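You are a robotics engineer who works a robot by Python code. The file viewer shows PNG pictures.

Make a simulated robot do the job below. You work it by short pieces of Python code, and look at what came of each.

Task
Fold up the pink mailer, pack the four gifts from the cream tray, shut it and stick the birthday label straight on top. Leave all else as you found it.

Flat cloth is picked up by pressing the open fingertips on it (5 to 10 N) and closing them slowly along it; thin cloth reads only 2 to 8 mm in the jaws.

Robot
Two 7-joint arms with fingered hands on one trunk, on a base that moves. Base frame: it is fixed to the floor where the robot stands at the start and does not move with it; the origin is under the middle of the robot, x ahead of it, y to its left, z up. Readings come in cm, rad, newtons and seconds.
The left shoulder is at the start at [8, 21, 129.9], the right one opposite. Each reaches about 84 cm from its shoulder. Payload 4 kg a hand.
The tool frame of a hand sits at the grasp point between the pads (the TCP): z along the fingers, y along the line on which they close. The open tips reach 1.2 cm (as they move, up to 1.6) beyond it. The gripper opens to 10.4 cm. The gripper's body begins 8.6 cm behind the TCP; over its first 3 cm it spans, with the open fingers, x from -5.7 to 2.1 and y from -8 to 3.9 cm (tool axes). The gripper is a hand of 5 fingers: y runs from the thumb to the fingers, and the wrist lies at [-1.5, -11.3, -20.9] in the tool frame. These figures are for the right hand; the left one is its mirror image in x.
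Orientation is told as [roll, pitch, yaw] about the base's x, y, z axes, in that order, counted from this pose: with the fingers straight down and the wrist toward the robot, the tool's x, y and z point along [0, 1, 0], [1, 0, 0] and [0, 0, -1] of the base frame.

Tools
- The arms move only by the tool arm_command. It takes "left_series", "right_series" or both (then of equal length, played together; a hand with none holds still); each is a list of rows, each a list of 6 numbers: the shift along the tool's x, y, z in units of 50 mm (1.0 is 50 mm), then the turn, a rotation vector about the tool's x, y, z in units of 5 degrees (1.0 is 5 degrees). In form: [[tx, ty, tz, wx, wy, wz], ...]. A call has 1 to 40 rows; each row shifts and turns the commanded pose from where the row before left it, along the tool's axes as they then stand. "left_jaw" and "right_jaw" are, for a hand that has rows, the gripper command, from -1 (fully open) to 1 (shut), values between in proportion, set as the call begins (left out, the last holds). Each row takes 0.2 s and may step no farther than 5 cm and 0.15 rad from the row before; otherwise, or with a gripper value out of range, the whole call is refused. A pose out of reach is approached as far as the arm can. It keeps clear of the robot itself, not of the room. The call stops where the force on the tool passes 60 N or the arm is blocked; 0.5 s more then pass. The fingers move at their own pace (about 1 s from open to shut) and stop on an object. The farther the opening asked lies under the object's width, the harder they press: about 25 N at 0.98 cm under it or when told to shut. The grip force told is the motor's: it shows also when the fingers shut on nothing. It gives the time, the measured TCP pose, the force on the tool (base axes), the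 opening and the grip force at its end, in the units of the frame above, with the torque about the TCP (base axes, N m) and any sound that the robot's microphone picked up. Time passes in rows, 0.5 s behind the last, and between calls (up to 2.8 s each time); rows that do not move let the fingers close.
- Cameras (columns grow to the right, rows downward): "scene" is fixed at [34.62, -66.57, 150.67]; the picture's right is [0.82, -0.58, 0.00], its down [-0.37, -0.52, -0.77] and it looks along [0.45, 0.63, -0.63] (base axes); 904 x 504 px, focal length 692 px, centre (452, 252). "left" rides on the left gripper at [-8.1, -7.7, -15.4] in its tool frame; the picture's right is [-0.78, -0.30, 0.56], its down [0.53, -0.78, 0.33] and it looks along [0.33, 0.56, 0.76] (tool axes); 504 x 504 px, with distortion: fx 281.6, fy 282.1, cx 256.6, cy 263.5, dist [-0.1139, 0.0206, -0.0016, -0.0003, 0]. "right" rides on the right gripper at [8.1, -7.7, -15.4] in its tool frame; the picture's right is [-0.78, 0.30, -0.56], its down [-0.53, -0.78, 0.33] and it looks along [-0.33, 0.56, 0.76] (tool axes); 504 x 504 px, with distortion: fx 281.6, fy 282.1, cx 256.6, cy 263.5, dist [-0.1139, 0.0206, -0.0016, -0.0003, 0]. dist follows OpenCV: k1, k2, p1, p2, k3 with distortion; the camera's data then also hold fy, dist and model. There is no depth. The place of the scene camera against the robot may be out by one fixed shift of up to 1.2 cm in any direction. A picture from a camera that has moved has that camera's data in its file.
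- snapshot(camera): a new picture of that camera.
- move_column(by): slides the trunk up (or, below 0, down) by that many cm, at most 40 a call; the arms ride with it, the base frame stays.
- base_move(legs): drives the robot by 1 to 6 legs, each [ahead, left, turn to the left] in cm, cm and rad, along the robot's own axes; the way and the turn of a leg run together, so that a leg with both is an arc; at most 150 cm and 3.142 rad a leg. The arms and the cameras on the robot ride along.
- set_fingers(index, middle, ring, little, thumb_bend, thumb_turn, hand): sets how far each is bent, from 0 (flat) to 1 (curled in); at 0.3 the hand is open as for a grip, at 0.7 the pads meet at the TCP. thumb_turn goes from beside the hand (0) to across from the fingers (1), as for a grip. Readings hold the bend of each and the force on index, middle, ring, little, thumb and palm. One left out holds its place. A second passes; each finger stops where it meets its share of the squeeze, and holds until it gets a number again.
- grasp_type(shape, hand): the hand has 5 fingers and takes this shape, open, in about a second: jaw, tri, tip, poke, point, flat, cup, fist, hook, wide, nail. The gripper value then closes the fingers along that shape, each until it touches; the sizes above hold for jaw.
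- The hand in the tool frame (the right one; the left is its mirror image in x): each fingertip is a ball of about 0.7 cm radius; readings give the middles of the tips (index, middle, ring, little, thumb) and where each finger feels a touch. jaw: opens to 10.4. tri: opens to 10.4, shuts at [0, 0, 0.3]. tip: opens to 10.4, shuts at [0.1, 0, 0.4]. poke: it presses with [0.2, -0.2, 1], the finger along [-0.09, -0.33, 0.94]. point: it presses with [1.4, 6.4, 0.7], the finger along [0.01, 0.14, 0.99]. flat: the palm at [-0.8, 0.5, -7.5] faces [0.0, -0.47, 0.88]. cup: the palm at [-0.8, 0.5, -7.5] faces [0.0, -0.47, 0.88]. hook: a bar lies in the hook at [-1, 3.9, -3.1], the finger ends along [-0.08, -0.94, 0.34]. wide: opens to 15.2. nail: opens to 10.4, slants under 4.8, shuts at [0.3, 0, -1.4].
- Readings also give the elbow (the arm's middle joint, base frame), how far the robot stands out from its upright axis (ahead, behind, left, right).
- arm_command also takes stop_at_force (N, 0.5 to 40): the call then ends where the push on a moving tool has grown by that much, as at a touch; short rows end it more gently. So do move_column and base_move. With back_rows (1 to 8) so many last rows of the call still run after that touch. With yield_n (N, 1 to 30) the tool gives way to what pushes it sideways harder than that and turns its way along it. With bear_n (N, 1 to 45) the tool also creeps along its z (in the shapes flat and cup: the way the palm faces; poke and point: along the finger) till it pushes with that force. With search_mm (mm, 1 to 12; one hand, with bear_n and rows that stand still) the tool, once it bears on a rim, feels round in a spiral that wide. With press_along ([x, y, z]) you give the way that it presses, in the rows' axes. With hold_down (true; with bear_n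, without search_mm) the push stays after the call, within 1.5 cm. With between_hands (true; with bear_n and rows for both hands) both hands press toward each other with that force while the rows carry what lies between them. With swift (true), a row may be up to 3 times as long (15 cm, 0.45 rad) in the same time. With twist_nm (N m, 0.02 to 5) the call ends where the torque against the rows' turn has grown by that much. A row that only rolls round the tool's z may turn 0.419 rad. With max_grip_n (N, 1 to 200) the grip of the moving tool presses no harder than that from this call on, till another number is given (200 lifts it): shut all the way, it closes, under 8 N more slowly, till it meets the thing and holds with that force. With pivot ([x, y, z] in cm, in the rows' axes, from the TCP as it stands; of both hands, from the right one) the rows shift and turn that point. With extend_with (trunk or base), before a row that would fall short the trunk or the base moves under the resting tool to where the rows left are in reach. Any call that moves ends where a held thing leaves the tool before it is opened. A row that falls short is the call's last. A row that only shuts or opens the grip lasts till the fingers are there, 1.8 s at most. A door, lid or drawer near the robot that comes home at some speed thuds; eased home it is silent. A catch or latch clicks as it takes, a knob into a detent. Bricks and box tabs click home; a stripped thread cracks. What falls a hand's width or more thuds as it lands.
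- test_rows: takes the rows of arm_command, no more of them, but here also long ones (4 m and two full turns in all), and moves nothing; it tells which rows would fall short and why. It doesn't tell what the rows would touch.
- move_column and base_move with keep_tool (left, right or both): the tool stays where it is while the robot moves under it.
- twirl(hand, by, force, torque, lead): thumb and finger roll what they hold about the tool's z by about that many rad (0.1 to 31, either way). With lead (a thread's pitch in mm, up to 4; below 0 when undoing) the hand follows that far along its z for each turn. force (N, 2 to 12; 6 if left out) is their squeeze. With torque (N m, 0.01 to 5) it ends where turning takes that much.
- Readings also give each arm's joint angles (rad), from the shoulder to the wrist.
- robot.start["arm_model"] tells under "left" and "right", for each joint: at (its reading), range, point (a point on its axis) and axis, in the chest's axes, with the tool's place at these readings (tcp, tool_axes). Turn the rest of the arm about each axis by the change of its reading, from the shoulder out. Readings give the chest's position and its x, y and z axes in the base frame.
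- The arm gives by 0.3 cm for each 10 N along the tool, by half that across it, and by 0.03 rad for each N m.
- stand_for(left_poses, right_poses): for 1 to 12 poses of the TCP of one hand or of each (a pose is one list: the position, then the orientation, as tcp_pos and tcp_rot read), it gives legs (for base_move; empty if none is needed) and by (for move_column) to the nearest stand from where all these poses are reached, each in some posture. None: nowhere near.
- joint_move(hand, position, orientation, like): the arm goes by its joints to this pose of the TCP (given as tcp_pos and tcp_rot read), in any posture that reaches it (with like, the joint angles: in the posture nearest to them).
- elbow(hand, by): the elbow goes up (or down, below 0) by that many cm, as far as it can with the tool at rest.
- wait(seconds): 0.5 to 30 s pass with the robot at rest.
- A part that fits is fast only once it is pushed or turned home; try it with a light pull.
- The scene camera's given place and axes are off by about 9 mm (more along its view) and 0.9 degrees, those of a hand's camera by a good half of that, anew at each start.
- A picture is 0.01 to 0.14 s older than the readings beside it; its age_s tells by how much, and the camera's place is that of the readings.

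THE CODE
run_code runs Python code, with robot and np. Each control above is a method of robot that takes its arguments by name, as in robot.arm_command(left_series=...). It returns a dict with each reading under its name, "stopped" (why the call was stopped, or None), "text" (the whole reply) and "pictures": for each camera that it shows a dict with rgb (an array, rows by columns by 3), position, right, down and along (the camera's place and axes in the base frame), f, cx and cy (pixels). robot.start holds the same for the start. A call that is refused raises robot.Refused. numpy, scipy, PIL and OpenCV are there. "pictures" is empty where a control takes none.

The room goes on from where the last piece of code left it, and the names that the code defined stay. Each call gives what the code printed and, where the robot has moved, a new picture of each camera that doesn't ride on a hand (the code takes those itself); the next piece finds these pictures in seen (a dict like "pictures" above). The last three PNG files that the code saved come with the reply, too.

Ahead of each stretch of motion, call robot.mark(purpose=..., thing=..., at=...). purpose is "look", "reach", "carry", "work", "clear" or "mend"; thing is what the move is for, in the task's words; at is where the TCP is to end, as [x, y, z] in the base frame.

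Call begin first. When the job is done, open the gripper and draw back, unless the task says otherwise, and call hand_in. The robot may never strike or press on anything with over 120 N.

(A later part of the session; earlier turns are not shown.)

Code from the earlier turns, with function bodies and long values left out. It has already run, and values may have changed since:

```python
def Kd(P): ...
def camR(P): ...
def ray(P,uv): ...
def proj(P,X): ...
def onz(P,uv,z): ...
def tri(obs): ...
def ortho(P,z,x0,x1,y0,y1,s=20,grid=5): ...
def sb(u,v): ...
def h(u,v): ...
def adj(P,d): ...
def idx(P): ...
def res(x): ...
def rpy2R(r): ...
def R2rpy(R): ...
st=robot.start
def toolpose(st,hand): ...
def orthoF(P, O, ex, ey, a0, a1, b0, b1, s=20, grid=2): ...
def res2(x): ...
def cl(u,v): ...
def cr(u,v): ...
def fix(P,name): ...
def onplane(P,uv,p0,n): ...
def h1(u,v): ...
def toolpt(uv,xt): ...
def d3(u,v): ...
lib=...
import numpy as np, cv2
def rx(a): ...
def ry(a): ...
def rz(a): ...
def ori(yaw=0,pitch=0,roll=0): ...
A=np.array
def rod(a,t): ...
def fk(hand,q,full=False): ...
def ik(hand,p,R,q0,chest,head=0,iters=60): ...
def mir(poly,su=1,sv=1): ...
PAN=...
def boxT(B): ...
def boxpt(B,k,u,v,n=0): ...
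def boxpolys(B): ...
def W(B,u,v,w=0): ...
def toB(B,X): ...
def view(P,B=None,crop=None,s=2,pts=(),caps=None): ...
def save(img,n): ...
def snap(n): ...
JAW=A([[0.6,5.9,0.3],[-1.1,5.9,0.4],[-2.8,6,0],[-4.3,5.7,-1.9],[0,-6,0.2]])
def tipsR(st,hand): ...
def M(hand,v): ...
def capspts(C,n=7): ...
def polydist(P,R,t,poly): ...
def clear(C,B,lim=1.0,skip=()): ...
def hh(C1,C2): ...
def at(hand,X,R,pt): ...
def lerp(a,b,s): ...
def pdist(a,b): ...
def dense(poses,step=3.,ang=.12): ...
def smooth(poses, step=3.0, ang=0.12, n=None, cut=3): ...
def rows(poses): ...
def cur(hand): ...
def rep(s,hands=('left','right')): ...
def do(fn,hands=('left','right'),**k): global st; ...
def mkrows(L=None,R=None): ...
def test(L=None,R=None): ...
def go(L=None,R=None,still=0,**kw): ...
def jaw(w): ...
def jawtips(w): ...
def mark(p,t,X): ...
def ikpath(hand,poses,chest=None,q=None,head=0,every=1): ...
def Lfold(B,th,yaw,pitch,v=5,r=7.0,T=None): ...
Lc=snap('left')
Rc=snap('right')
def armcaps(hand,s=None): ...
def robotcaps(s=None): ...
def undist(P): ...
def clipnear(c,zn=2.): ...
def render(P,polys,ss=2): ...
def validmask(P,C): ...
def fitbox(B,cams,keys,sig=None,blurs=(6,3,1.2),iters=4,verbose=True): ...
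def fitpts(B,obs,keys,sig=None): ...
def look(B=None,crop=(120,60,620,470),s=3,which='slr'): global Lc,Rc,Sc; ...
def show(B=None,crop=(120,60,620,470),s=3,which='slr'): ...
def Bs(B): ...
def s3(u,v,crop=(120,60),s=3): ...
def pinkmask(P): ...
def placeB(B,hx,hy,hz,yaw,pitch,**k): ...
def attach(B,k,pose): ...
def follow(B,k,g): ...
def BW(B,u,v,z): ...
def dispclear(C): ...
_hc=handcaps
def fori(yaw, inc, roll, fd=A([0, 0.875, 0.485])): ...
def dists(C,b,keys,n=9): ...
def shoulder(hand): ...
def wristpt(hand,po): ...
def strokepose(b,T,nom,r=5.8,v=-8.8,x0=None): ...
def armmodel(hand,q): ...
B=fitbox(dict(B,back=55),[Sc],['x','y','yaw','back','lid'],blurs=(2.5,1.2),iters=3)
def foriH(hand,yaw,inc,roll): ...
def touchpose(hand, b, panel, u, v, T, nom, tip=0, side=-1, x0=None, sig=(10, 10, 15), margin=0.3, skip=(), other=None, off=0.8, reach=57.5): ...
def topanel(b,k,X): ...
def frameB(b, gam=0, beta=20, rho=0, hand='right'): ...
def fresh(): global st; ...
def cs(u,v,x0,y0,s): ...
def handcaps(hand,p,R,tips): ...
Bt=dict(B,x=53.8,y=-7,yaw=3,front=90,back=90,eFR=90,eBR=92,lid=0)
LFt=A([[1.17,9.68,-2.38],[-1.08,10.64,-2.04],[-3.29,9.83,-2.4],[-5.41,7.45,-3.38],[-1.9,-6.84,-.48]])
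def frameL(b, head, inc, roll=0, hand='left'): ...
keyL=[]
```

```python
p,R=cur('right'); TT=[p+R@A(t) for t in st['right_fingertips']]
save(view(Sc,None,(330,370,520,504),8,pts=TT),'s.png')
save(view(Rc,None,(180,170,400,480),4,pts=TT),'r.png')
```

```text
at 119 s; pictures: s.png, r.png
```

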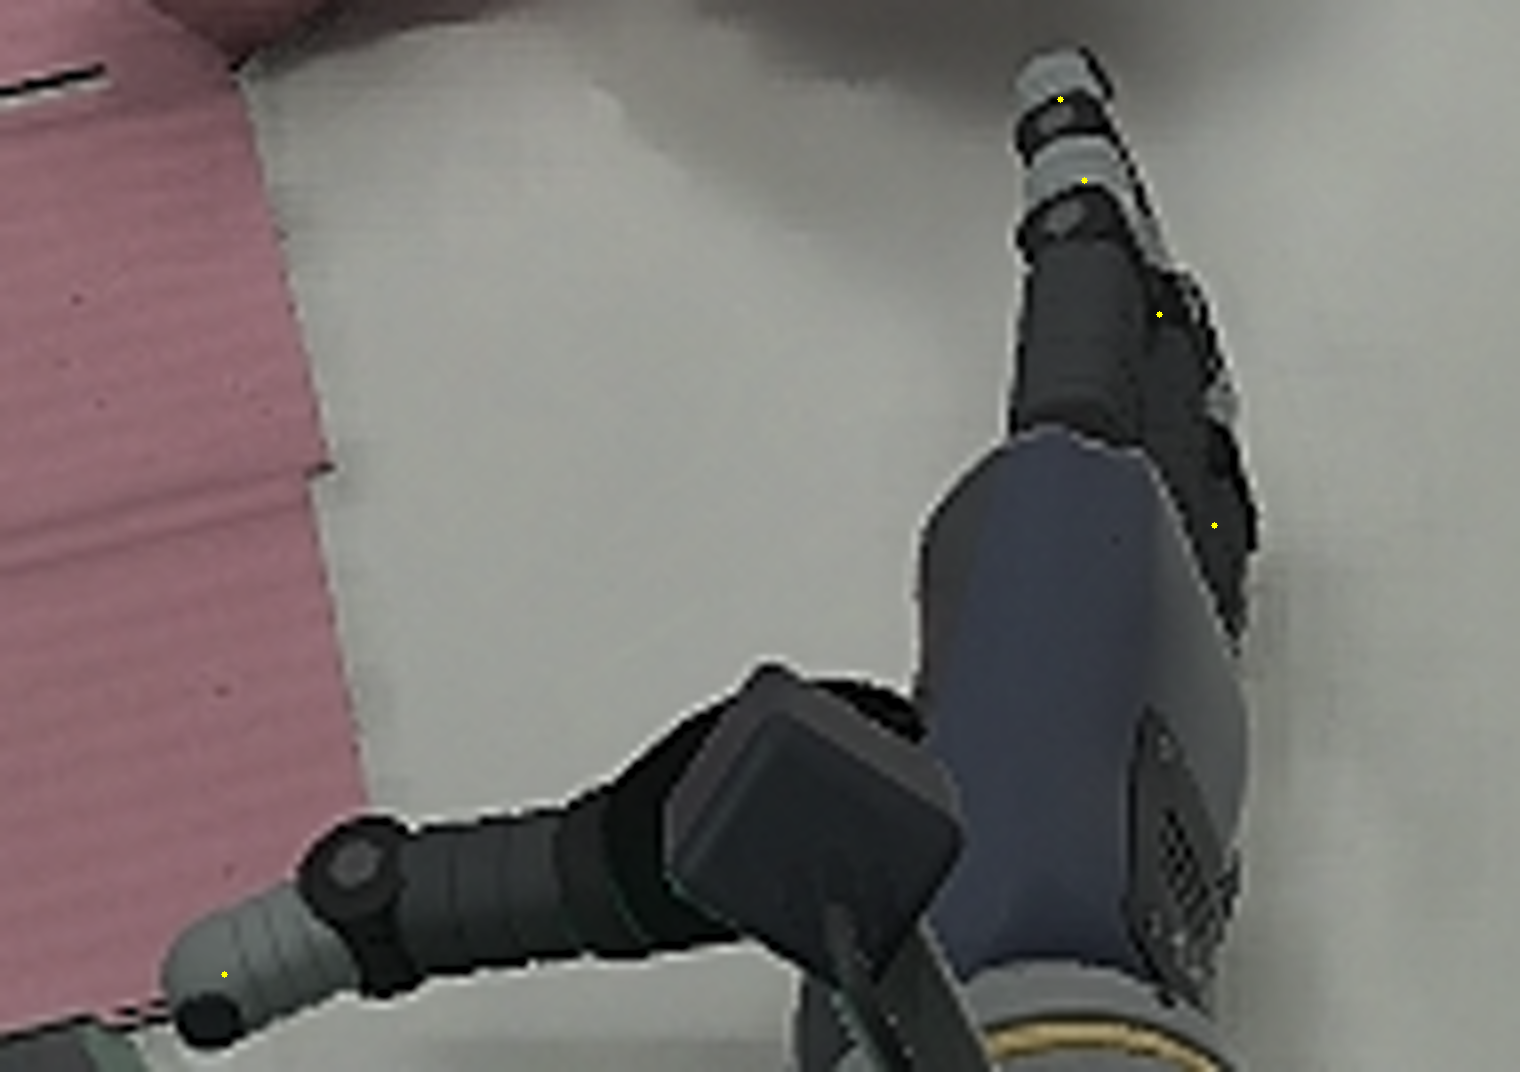

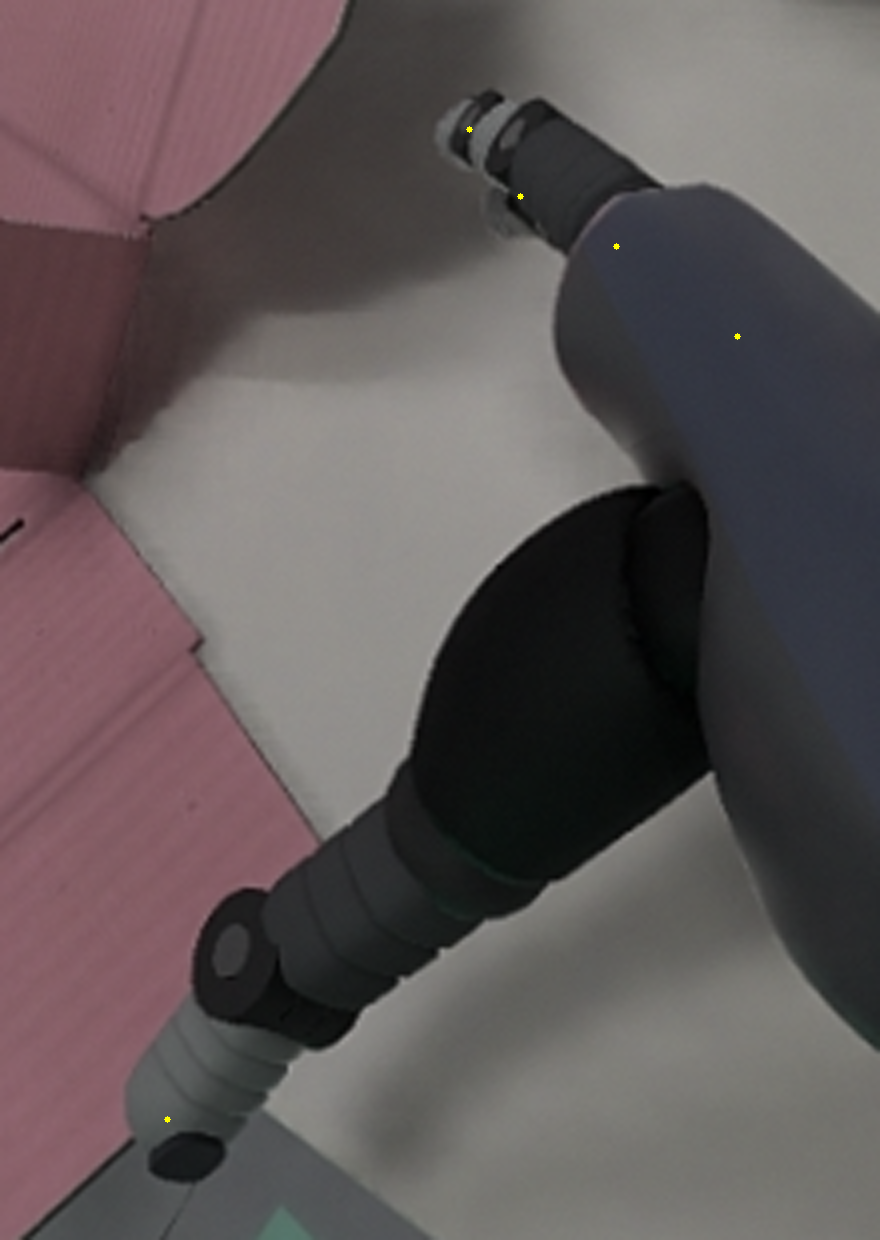

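```python
def tr2(a,b):
    X,e=tri([(Sc,cs(*a,330,370,8)),(Rc,cs(*b,180,170,4))]); return np.round((X-p)@R,2),e
for nm,a,b in (('thIP',(368,903),(278,968)),('thIPcap',(352,865),(232,950)),('thMCP',(610,872),(470,842)),('thtip',(222,978),(188,1105)),('iPIPcap',(1065,215),(512,135)),('iDIPcap',(1055,113),(462,130)),('itip',(1058,92),(465,132))):
    print(nm,*tr2(a,b))
B=fitbox(B,[Sc,Rc,Lc],['x','y','yaw','back','lid','front','eFR','eBR'])
```

```text
thIP [-0.73 -6.18 -1.62] [0.0, 0.0]
thIPcap [ 0.17 -6.25 -1.89] [0.03, 0.03]
thMCP [-0.93 -4.3  -4.62] [0.07, 0.07]
thtip [-0.52 -8.17 -0.83] [0.01, 0.01]
iPIPcap [ 1.6   6.71 -4.78] [0.0, 0.0]
iDIPcap [ 1.33  8.85 -2.54] [0.07, 0.07]
itip [ 0.99  9.59 -1.9 ] [0.01, 0.01]
fit {'x': (56.92, 0.03), 'y': (2.37, 0.03), 'yaw': (-19.4, 0.08), 'back': (38.3, 0.26), 'lid': (-3.28, 0.36), 'front': (75.21, 0.38), 'eFR': (86.0, 25.0), 'eBR': (94.59, 0.46)} res 881.7
at 119 s; pictures: none, as the robot has not moved
```

```python
B.update(x=56.94,y=2.6,yaw=-19.35,back=37,lid=-2,front=75,eFR=86,eBR=93)
VT=A([[1.0,9.55,-2.0],[-1.12,9.92,-1.26],[-3.25,9.59,-2.19],[-5.4,7.6,-3.6],[-0.5,-8.2,-.85]])
def padpt(d): return VT[0]-d*A([0,.8,.6])+.72*A([0,-.6,.8])
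def corner(b,k,r): return boxpt(b,k,(7.4+r)*(1 if k=='back' else -1),-11.27,-.125)
SC=[]
for th,r_,v_,g,be in ((35,12.2,-14.5,52,24),(42,11.3,-12,48,22),(52,9.6,-10.3,43,20)):
    b=dict(B,back=th); SC.append((th,at('right',boxpt(b,'back',7.4+r_,v_,-.9),frameB(B,g,be),VT[0])))
for th,r_,d,g,be in ((63,7.4,1.5,36,17),(74,6.7,1.2,27,14),(83,6.4,.9,19,12),(89.5,6.3,.7,12,10)):
    b=dict(B,back=th); SC.append((th,at('right',corner(b,'back',r_),frameB(B,g,be),padpt(d))))
CL=handcaps('left',*cur('left'),tipsR(st,'left'))
for th,po in SC:
    b=dict(B,back=th); C=handcaps('right',*po,VT)
    print(th,np.round(toB(B,po[0]+po[1]@VT[0]),1),np.round(toB(B,po[0]+po[1]@VT[4]),1),clear(C,b,.7),dispclear(C)[0],hh(C,CL)[0],round(np.linalg.norm(wristpt('right',po)-shoulder('right')),1))
PR=smooth([cur('right')]+[po for th,po in SC],1.6,.07,cut=1); print(len(PR))
test(R=PR)
```

```text
35 [ 17.9 -14.5   6.3] [  6.6 -28.2   4.4] [('dR', 'idx2', -0.61), ('table', 'lit3', 0.47)] 8.4 21.0 59.8
42 [ 16.4 -12.    6.9] [  4.1 -24.9   5.1] [('dR', 'idx2', -0.91)] 10.5 18.3 56.6
52 [ 14.  -10.3   7. ] [  0.7 -22.    5.2] [('lid', 'idx3', -0.04), ('dR', 'idx2', -0.85)] 13.7 15.4 52.5
63 [ 12.  -10.1   6.4] [ -2.7 -20.    4.7] [('back', 'idx2', -0.27), ('lid', 'idx3', 0.13), ('eBR', 'idx2', -0.22), ('dR', 'idx2', -0.26), ('table', 'lit3', 0.2)] 16.4 13.6 48.5
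74 [ 10.5 -10.5   6.4] [ -5.6 -17.9   4.6] [('back', 'idx3', -0.07), ('lid', 'idx3', 0.57), ('eBR', 'idx3', -0.07), ('dR', 'idx2', 0.48), ('oR', 'lit1', 0.37), ('table', 'lit3', -0.04)] 18.3 12.8 44.2
83 [  9.4 -10.9   6.3] [ -7.6 -15.9   4.6] [('back', 'idx3', -0.01), ('eBR', 'idx3', -0.01), ('oR', 'lit2', -0.25), ('sR', 'lit1', 0.64), ('table', 'lit3', -0.17)] 19.5 12.4 40.9
89.5 [  8.6 -11.2   6.3] [ -9.  -14.1   4.6] [('back', 'idx3', 0.02), ('eBR', 'idx3', 0.02), ('oR', 'lit3', -0.5), ('sR', 'lit1', 0.57), ('iR', 'palm', 0.64), ('table', 'lit3', -0.29)] 20.3 11.7 38.6
20
TEST: every row is in reach
right fingertips at the last pose, as now bent (base frame): [[61.1, -11.0, 84.5], [61.7, -10.5, 82.2], [61.2, -11.8, 80.2], [59.1, -13.6, 78.4], [43.5, -8.2, 83.4]]
at 119 s; pictures: scene
```

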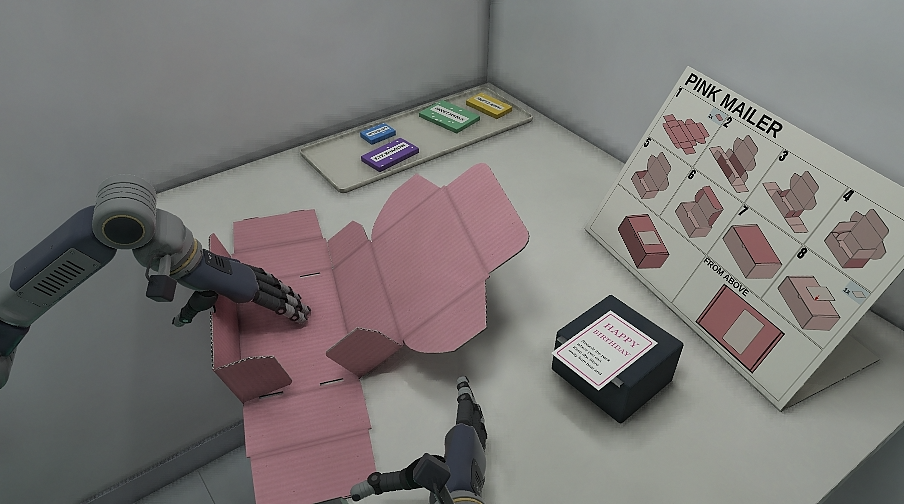

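```python
mark('work','back wall of the pink mailer',SC[-1][1][0])
do('set_fingers',hands=('right',),little=.3,hand='right')
print(st['right_bend'],st['right_fingertips'])
VT[3]=[-4.3,5.7,-1.9]; VT[4]=st['right_fingertips'][4]
SC=[]
for th,r_,v_,g,be in ((31,12.4,-15,46,22),(37,11.5,-12,44,20),(48,9.8,-10.3,41,17)):
    b=dict(B,back=th); SC.append((th,at('right',boxpt(b,'back',7.4+r_,v_,-.9),frameB(B,g,be),VT[0])))
for th,r_,d,g,be in ((62,7.9,1.6,35,15),(74,7.2,1.3,27,13),(83,6.95,1.0,19,10),(89.5,6.9,.75,12,8)):
    b=dict(B,back=th); SC.append((th,at('right',corner(b,'back',r_),frameB(B,g,be),padpt(d))))
for th,po in SC:
    b=dict(B,back=th); C=handcaps('right',*po,VT)
    print(th,np.round(toB(B,po[0]+po[1]@VT[0]),1),np.round(toB(B,po[0]+po[1]@VT[4]),1),clear(C,b,.6))
PR=smooth([cur('right')]+[po for th,po in SC],1.6,.07,cut=1)
pl,Rl=cur('left'); cmdL=at('left',pl+Rl@A(st['left_fingertips'][1])+A([0,0,-.75]),ori(-13.1,13,0),M('left',st['left_fingertips'][1]))
PL=dense([(pl,Rl),cmdL],.3,.02); print(len(PL),len(PR))
ok=all(d>0.2 for th,po in SC for k,n,d in clear(handcaps('right',*po,VT),dict(B,back=th),.6) if k in('table','oR','iR','sR'))
print(ok)
if ok:
    go(L=PL,R=PR); cmdR=PR[-1]
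    look(dict(B,back=89.5))
```

```text
t 120.2 stopped: None
  right p [58.25, -24.53, 82.85] rpy [64.9  0.1 15.6] F [0.5, 0.0, -0.1] w 16.34 ff [0.2, 0.0, 0.0, 0.1, 0.1, 0.1] elb [23.2, -44.58, 97.75] q [ 0.99  1.11 -1.52  0.83  2.49 -1.21 -0.45]
  > left_mean force: [0.14, 0.04, 1.02]
  > left_touch: [-, [0.83, 10.65, -1.38], -, -, -]
  > right_mean force: [0.0, 0.13, -0.14]
[0.02, 0.05, 0.02, 0.33, 0.0, 1.0] [[1.1, 9.35, -2.21], [-1.14, 9.89, -1.31], [-3.25, 9.59, -2.19], [-4.34, 5.51, -1.82], [0.08, -8.41, -1.51]]
31 [ 18.5 -15.    5.6] [  5.9 -27.8   4.6] [('dR', 'idx3', -0.39), ('table', 'lit3', 0.07)]
37 [ 17.1 -12.    6.2] [  4.1 -24.4   5.2] [('dR', 'idx2', -0.85), ('table', 'lit3', 0.6)]
48 [ 14.6 -10.3   6.7] [  0.9 -21.9   5.7] [('lid', 'idx3', -0.05), ('dR', 'idx2', -0.85)]
62 [ 12.4 -10.    6.8] [ -2.4 -20.1   5.8] [('back', 'idx2', -0.12), ('lid', 'idx3', 0.12), ('eBR', 'idx2', 0.05), ('dR', 'idx2', -0.62)]
74 [ 10.7 -10.4   6.8] [ -5.4 -18.3   5.8] [('back', 'idx2', -0.11), ('lid', 'idx3', 0.36), ('eBR', 'idx2', -0.11), ('dR', 'idx2', 0.03)]
83 [  9.5 -10.8   6.9] [ -7.6 -16.4   5.9] [('back', 'idx3', -0.01), ('eBR', 'idx3', -0.01), ('dR', 'idx2', 0.36)]
89.5 [  8.6 -11.2   6.9] [ -9.  -14.6   5.9] [('back', 'idx3', 0.02), ('eBR', 'idx3', 0.02), ('dR', 'idx2', 0.48)]
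3 19
False
at 120 s; pictures: scene
```

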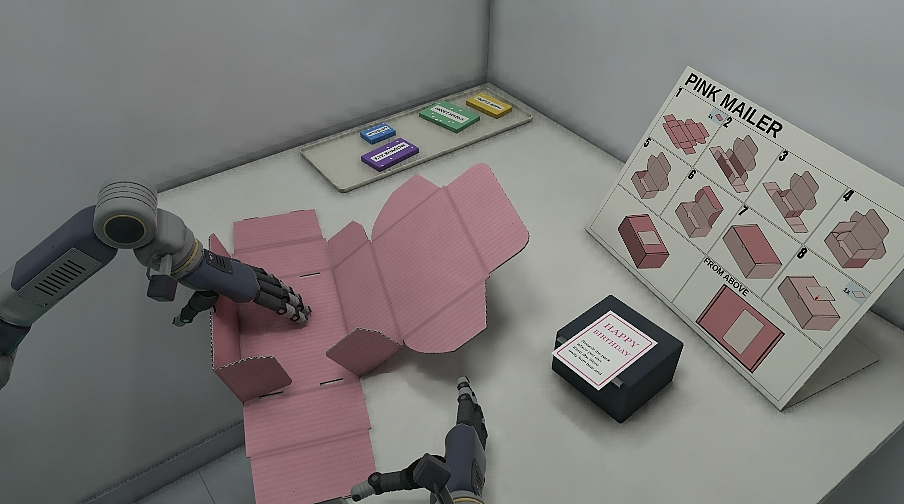

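```python
VT[0]=[1.1,9.35,-2.21]
SC[0]=(31,(SC[0][1][0]+A([0,0,.7]),SC[0][1][1])); SC[1]=(37,(SC[1][1][0]+A([0,0,.3]),SC[1][1][1]))
for i,(th,r_,d,g,be) in enumerate(((62,7.9,1.6,35,15),(74,7.2,1.3,27,13),(83,6.95,1.0,19,10),(89.5,6.9,.7,11,8))):
    b=dict(B,back=th); SC[3+i]=(th,at('right',corner(b,'back',r_),frameB(B,g,be),padpt(d)))
PR=smooth([cur('right')]+[po for th,po in SC],1.6,.07,cut=1)
print(min(min([d for k,n,d in clear(handcaps('right',*po,VT),B,3) if k in('table','oR','iR')]) for po in PR))
cmdL=at('left',pl+Rl@A(st['left_fingertips'][1])+A([0,0,-.95]),ori(-13.1,13,0),M('left',st['left_fingertips'][1]))
PL=dense([(pl,Rl),cmdL],.3,.02)
go(L=PL,R=PR); cmdR=PR[-1]
print(st['right_fingertips'])
look(dict(B,back=89.5),crop=(120,60,520,470))
```

```text
0.71
t 125.1 stopped: None
  left p [49.04, 5.69, 78.57] rpy [  0.2  11.1 -13.5] F [-3.6, 0.1, 9.9] w 15.07 ff [0.0, 10.2, 0.1, 0.1, 0.0, 0.0] elb [20.6, 17.92, 82.96] q [-0.29  0.43 -0.09  1.74 -0.03 -1.72  0.14]
  right p [52.15, -7.58, 83.61] rpy [82.3  0.  -8.9] F [0.9, -3.0, -0.5] w 16.1 ff [2.5, 0.0, 0.0, 0.0, 0.0, 0.0] elb [10.01, -38.19, 86.32] q [ 1.47  0.58 -1.84  1.63  2.09 -0.4  -0.08]
  > left_touch: [-, [1.11, 10.91, -1.69], -, -, -]
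  > right_touch: [[1.03, 8.34, -1.97], -, -, -, -]
  > left joints allow a turn about the tool's z of: [2.618, -2.443]
  > right joints allow a turn about the tool's z of: [3.316, -2.618]
  err left [-0.07  0.    0.24] 2.0
  err right [-0.22 -0.11 -0.06] 0.6
[[1.01, 9.21, -1.88], [-1.14, 9.89, -1.31], [-3.25, 9.59, -2.19], [-4.35, 5.75, -1.91], [0.08, -8.41, -1.51]]
at 125 s; pictures: scene, s.png, l.png, r.png
```

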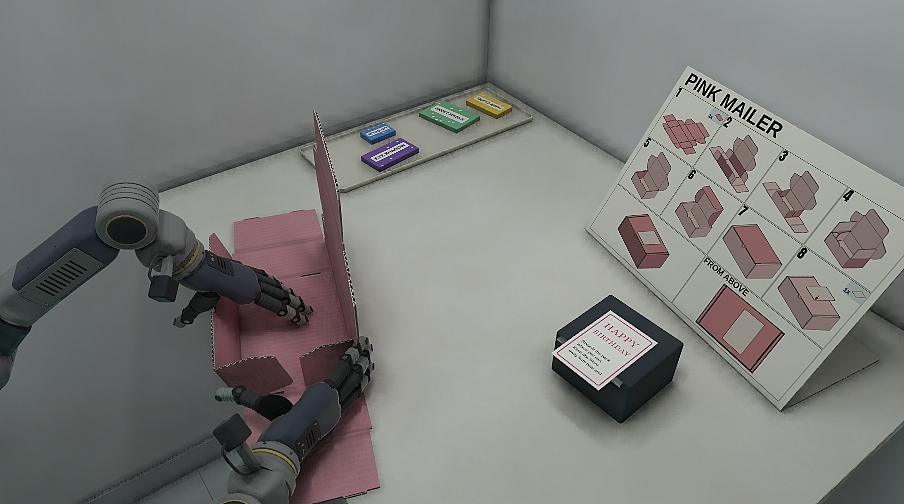

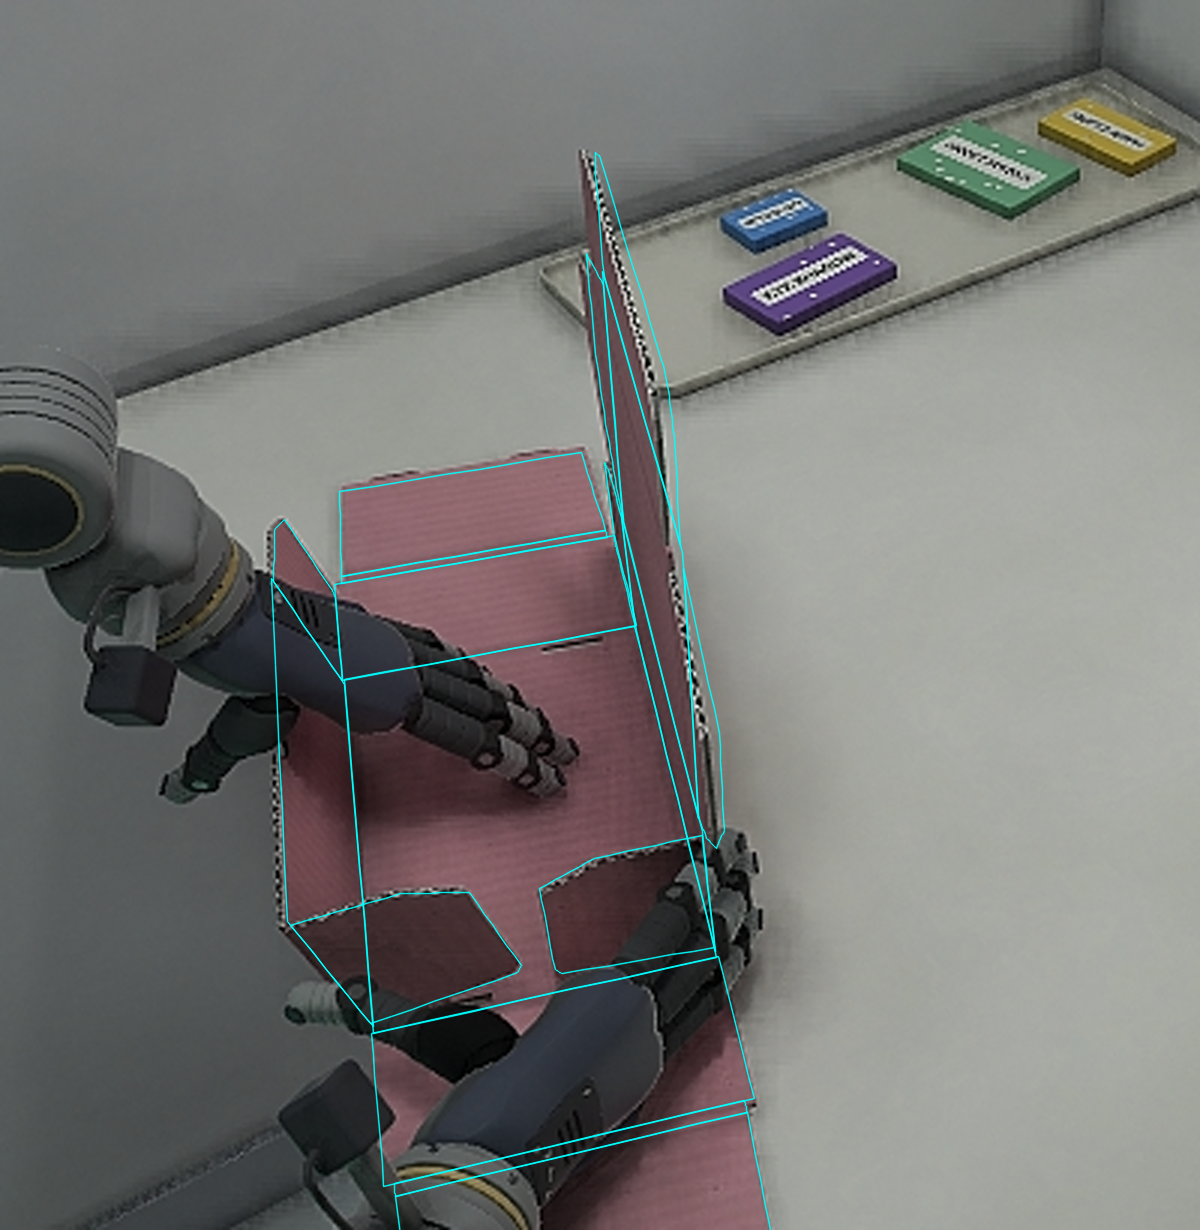

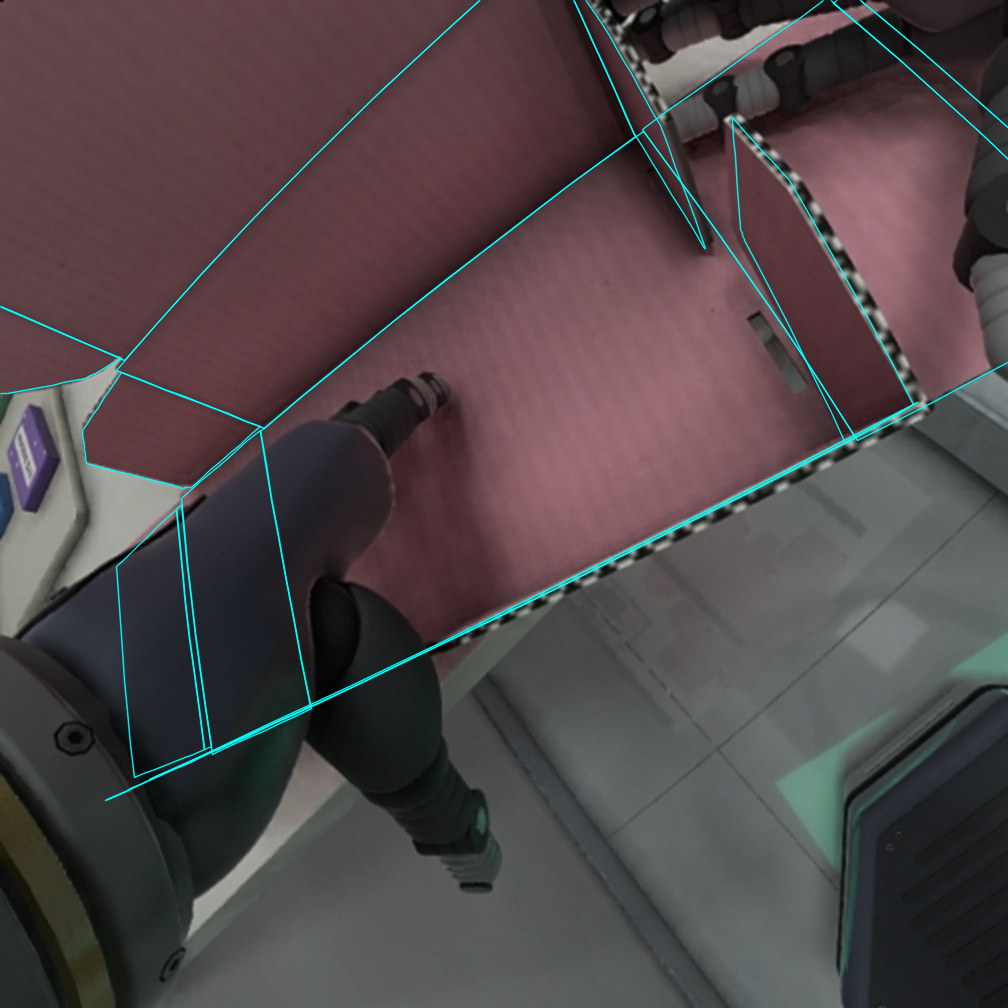

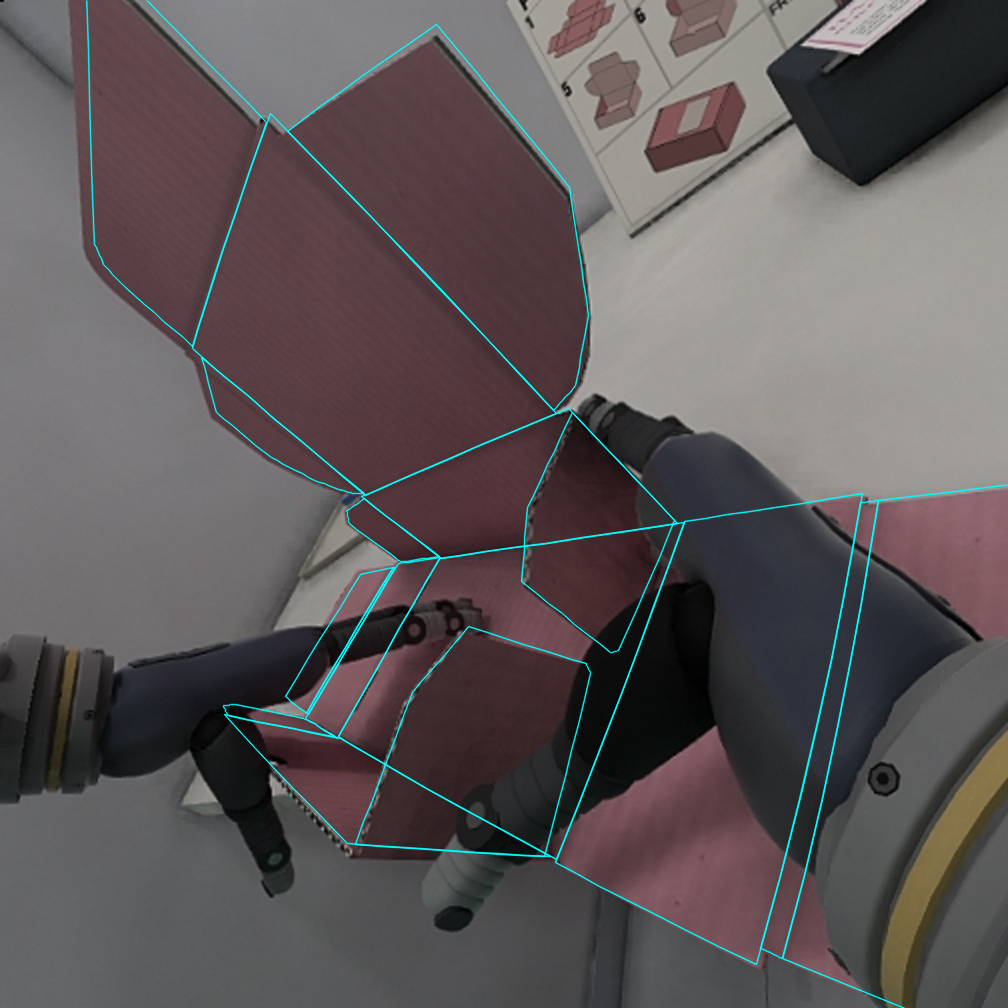

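```python
B.update(back=90,lid=-.5,front=74)
VT=tipsR(st,'right'); p,R=cur('right')
print('touch',np.round(toB(B,p+R@A(st['right_touch'][0])),2),'thumb',np.round(toB(B,p+R@VT[4]),2))
Pm=A([-1.14,9.06,-1.03])
V1=at('right',W(B,7.47,-11.27,4.85),frameB(B,0.3,8),Pm)
print('thumb then',np.round(toB(B,V1[0]+V1[1]@VT[4]),2),'idx',np.round(toB(B,V1[0]+V1[1]@VT[0]),2),'front corner',np.round(toB(B,corner(B,'front',6.2)),2))
print(np.round(toB(B,V1[0])-toB(B,cmdR[0]),2),clear(handcaps('right',*V1,VT),B,.8))
PR=smooth([cmdR,V1],.8,.04,cut=0)
mark('reach','front wall of the pink mailer',V1[0])
go(R=PR); cmdR=V1
print(st['right_fingertips'],st['left_ft_force'])
look(B,crop=(180,280,420,470),s=5)
```

```text
touch [  7.38 -11.46   6.75] thumb [ -9.15 -14.18   5.74]
thumb then [-10.   -11.67   6.12] idx [  7.62 -11.81   7.1 ] front corner [ -9.23 -11.27   5.93]
[-0.62  0.88  0.31] [('front', 'thumb3', -0.06), ('back', 'idx3', -0.1), ('lid', 'idx3', 0.77), ('eFR', 'thumb3', -0.06), ('eBR', 'idx3', -0.1), ('dR', 'idx3', 0.41)]
t 127.0 stopped: None
  right p [51.9, -6.59, 83.93] rpy [ 82.2  -0.1 -19.1] F [0.8, -1.2, 0.4] w 16.53 ff [0.0, 0.8, 0.1, 0.0, 1.4, 0.1] elb [8.73, -38.36, 86.42] q [ 1.55  0.59 -2.05  1.75  2.01 -0.06 -0.01]
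  > left_touch: [-, [1.15, 10.84, -1.72], -, -, -]
  > right_touch: [-, [-0.95, 9.68, -1.28], -, -, [0.25, -7.47, -1.38]]
  > right joints allow a turn about the tool's z of: [3.316, -0.175]
  err right [-0.17 -0.15 -0.06] 0.2
[[1.05, 9.64, -2.4], [-1.0, 10.18, -1.55], [-3.25, 9.59, -2.19], [-4.35, 5.75, -1.91], [0.01, -8.38, -1.48]] [-3.3, -0.2, 8.3]
at 127 s; pictures: scene, s.png, l.png, r.png
```

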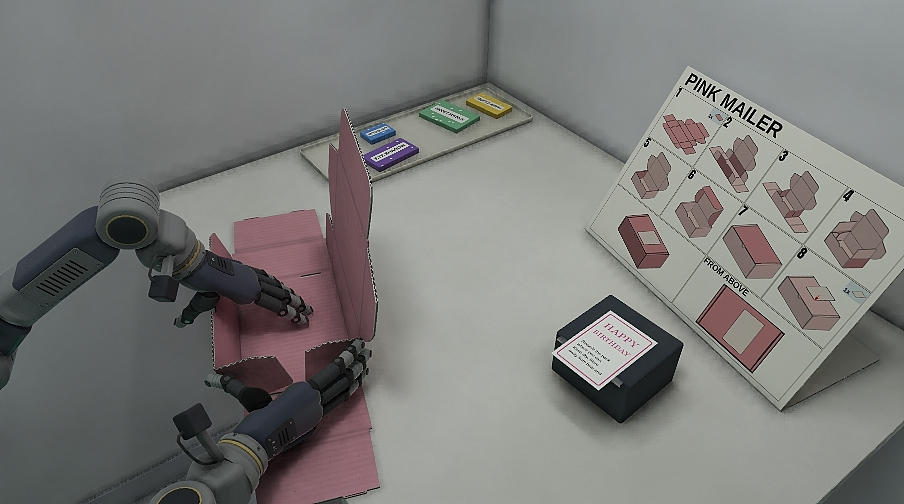

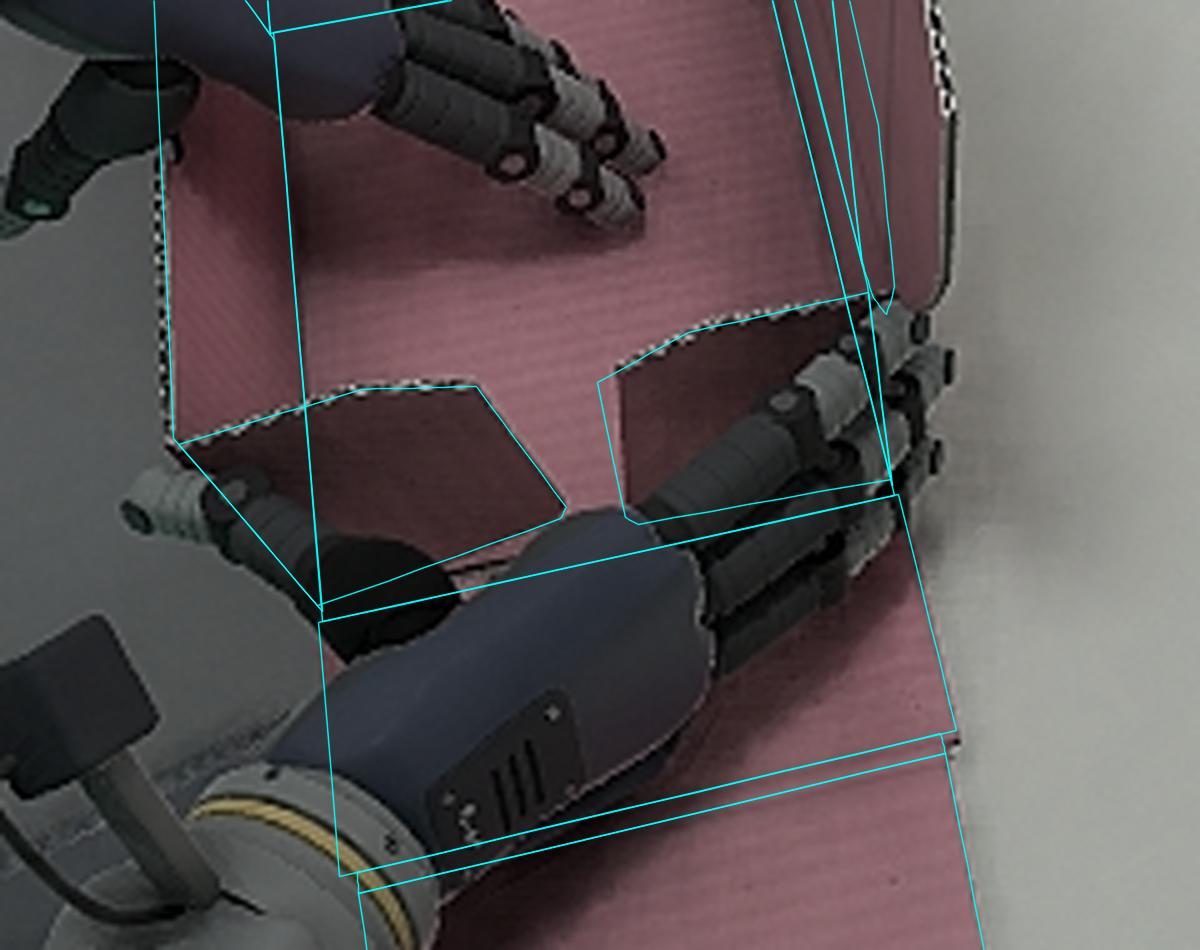

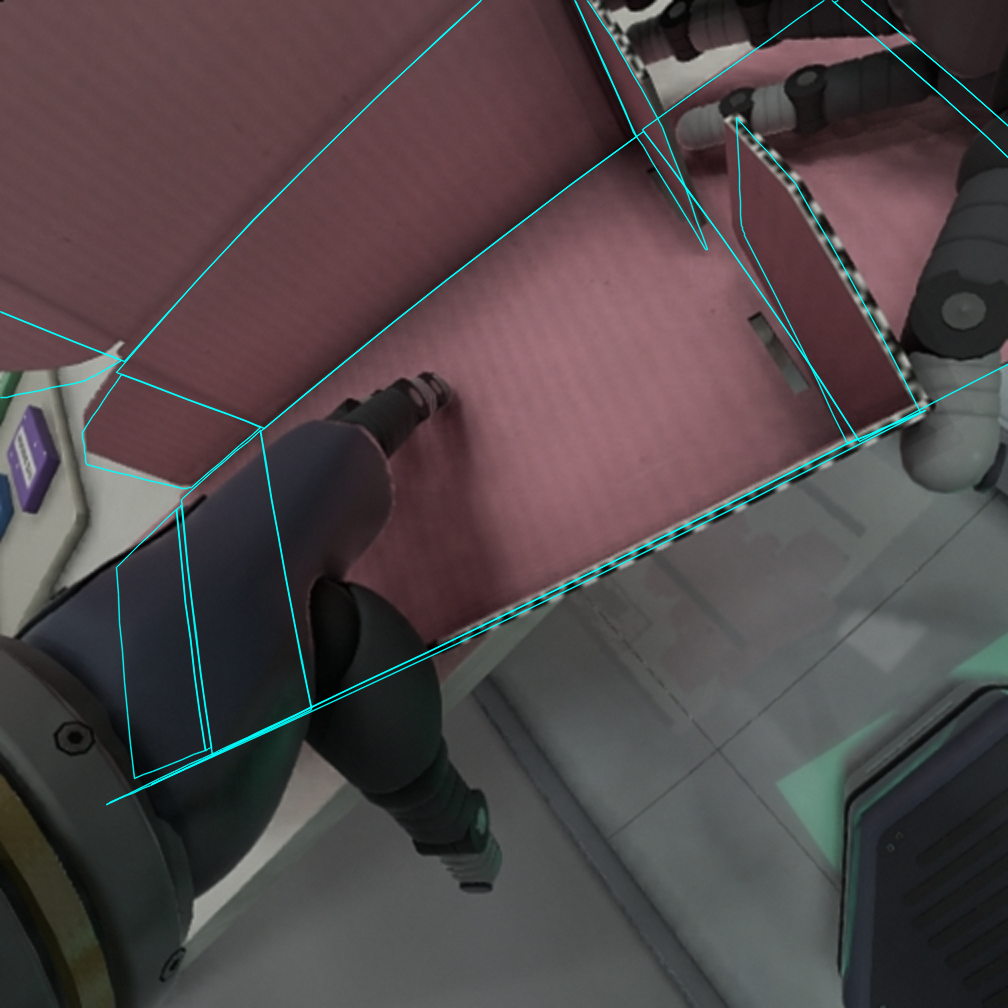

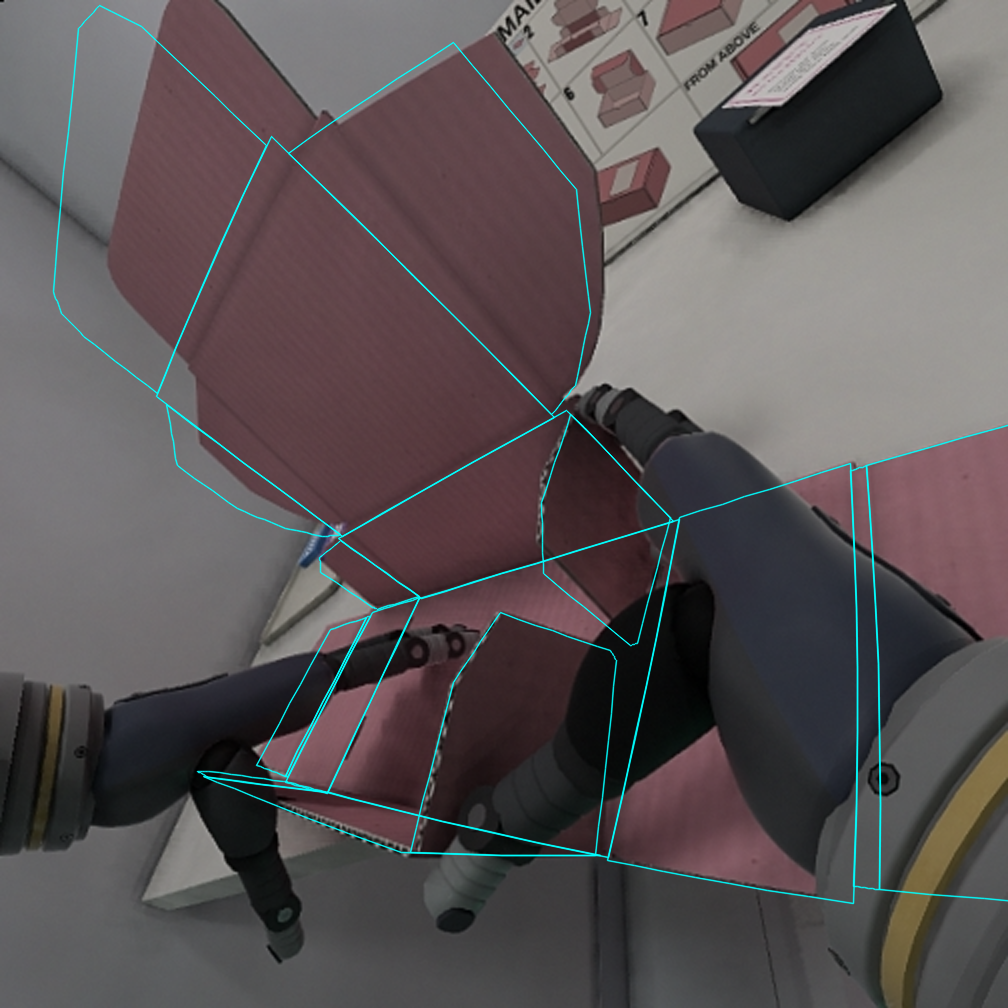

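```python
Pt=A([0.2,-7.47,-1.1]); Xt=cmdR[0]+cmdR[1]@Pt
dB=lambda u,v,w: rz(B['yaw'])@A([u,v,w],float)
V2=at('right',Xt+dB(1.75,.28,.2),frameB(B,-.3,8),Pt)
mark('work','front and back walls of the pink mailer',V2[0])
c2=(cmdL[0]+A([0,0,-.2]),cmdL[1])
go(L=dense([cmdL,c2]),R=dense([cmdR,V2],.45,.05)); cmdR=V2; cmdL=c2
print(st['right_fingertips'])
look(dict(B,front=89,back=68),crop=(180,280,420,470),s=5,which='sl')
```

```text
t 128.5 stopped: None
  left p [49.13, 5.63, 78.69] rpy [  0.2  11.1 -13.2] F [0.1, 0.9, 7.6] w 15.07 ff [0.0, 8.5, 0.0, 0.0, 0.1, 0.0] elb [20.4, 17.97, 82.75] q [-0.29  0.43 -0.09  1.74 -0.03 -1.71  0.14]
  right p [53.79, -6.91, 84.05] rpy [ 82.3  -0.1 -19.6] F [-1.3, -2.2, -1.1] w 16.36 ff [0.2, 0.2, 0.0, 0.1, 2.8, 0.1] elb [10.4, -38.73, 86.66] q [ 1.45  0.6  -1.96  1.71  2.01 -0.06  0.02]
  > left_touch: [-, [1.01, 11.03, -1.92], -, -, -]
  > right_touch: [-, -, -, -, [0.11, -7.6, -1.26]]
  > left joints allow a turn about the tool's z of: [2.618, -2.443]
  > right joints allow a turn about the tool's z of: [3.316, -0.524]
  err left [ 0.02 -0.06  0.56] 2.0
  err right [-0.01 -0.08 -0.14] 0.3
[[1.28, 9.33, -2.15], [-1.13, 10.25, -1.46], [-3.25, 9.59, -2.19], [-4.35, 5.75, -1.91], [0.01, -8.38, -1.48]]
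at 129 s; pictures: scene, s.png, l.png
```

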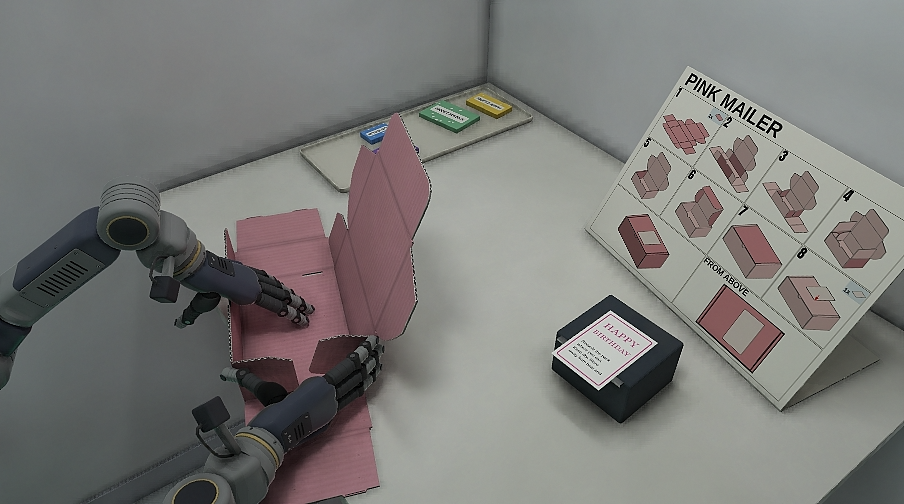

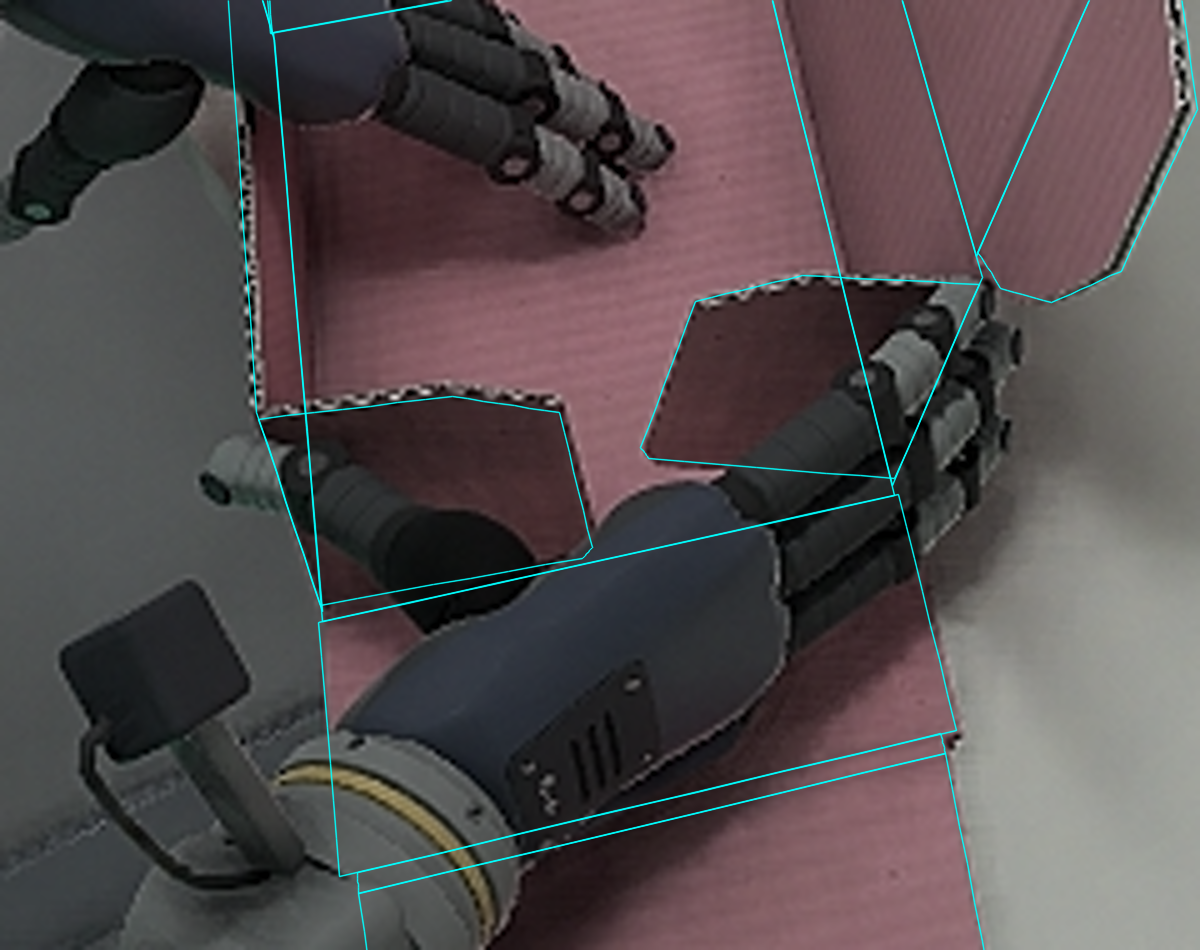

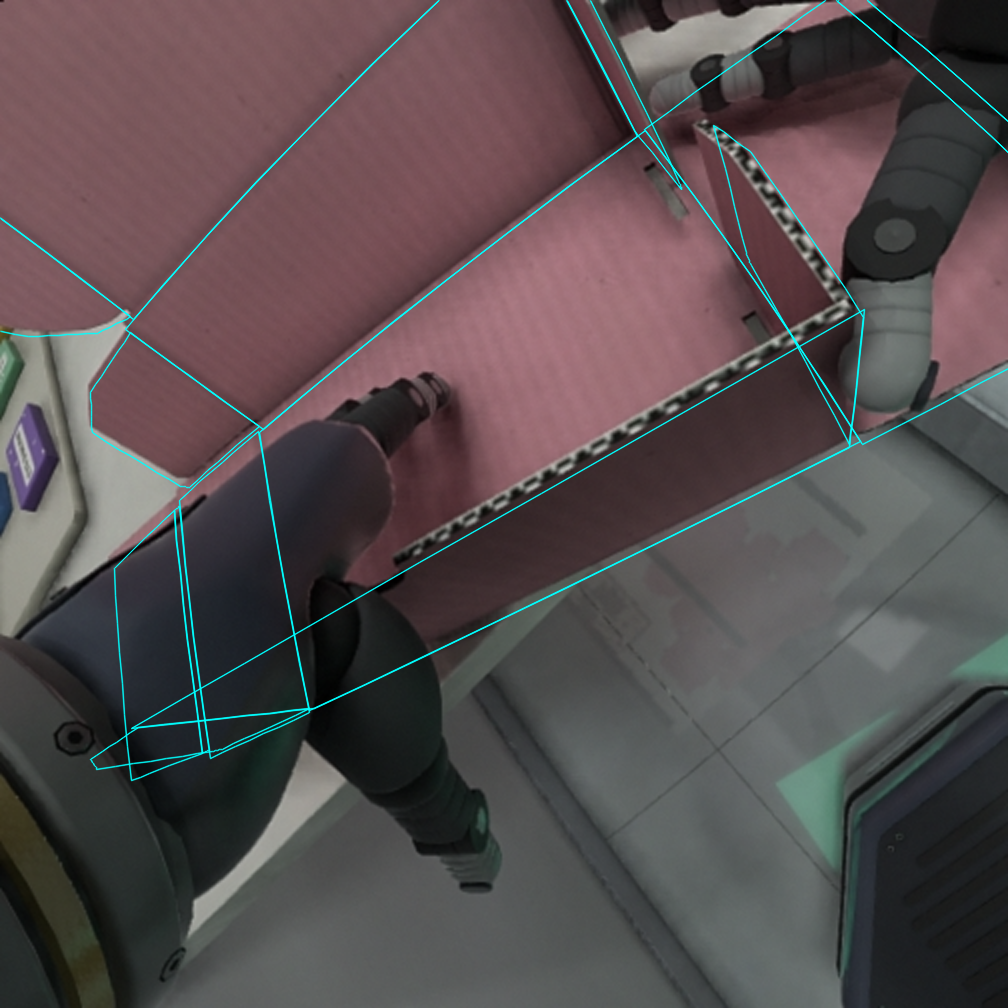

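```python
B.update(front=90,back=68)
B=fitbox(B,[Sc,Rc,Lc],['x','y','yaw','back','front'])
p,R=cur('right'); VT=tipsR(st,'right')
for i in range(5): print(i,np.round(toB(B,p+R@VT[i]),2),np.round(topanel(B,'back' if i<4 else 'front',p+R@VT[i]),2))
save(view(Rc,B,(220,150,380,300),6),'r.png')
```

```text
fit {'x': (57.35, 0.03), 'y': (2.72, 0.02), 'yaw': (-20.03, 0.08), 'back': (69.14, 0.11), 'front': (89.26, 0.54)} res 963.9
0 [  9.29 -12.15   7.47] [ 15.05 -12.15   0.89]
1 [ 10.21 -11.79   4.99] [ 13.06 -11.79  -0.85]
2 [  9.56 -12.8    2.98] [ 10.96 -12.8   -0.96]
3 [  5.72 -12.7    1.85] [  8.53 -12.7    2.23]
4 [ -8.42 -11.79   6.1 ] [-13.51 -11.79  -0.94]
at 129 s; pictures: r.png
```

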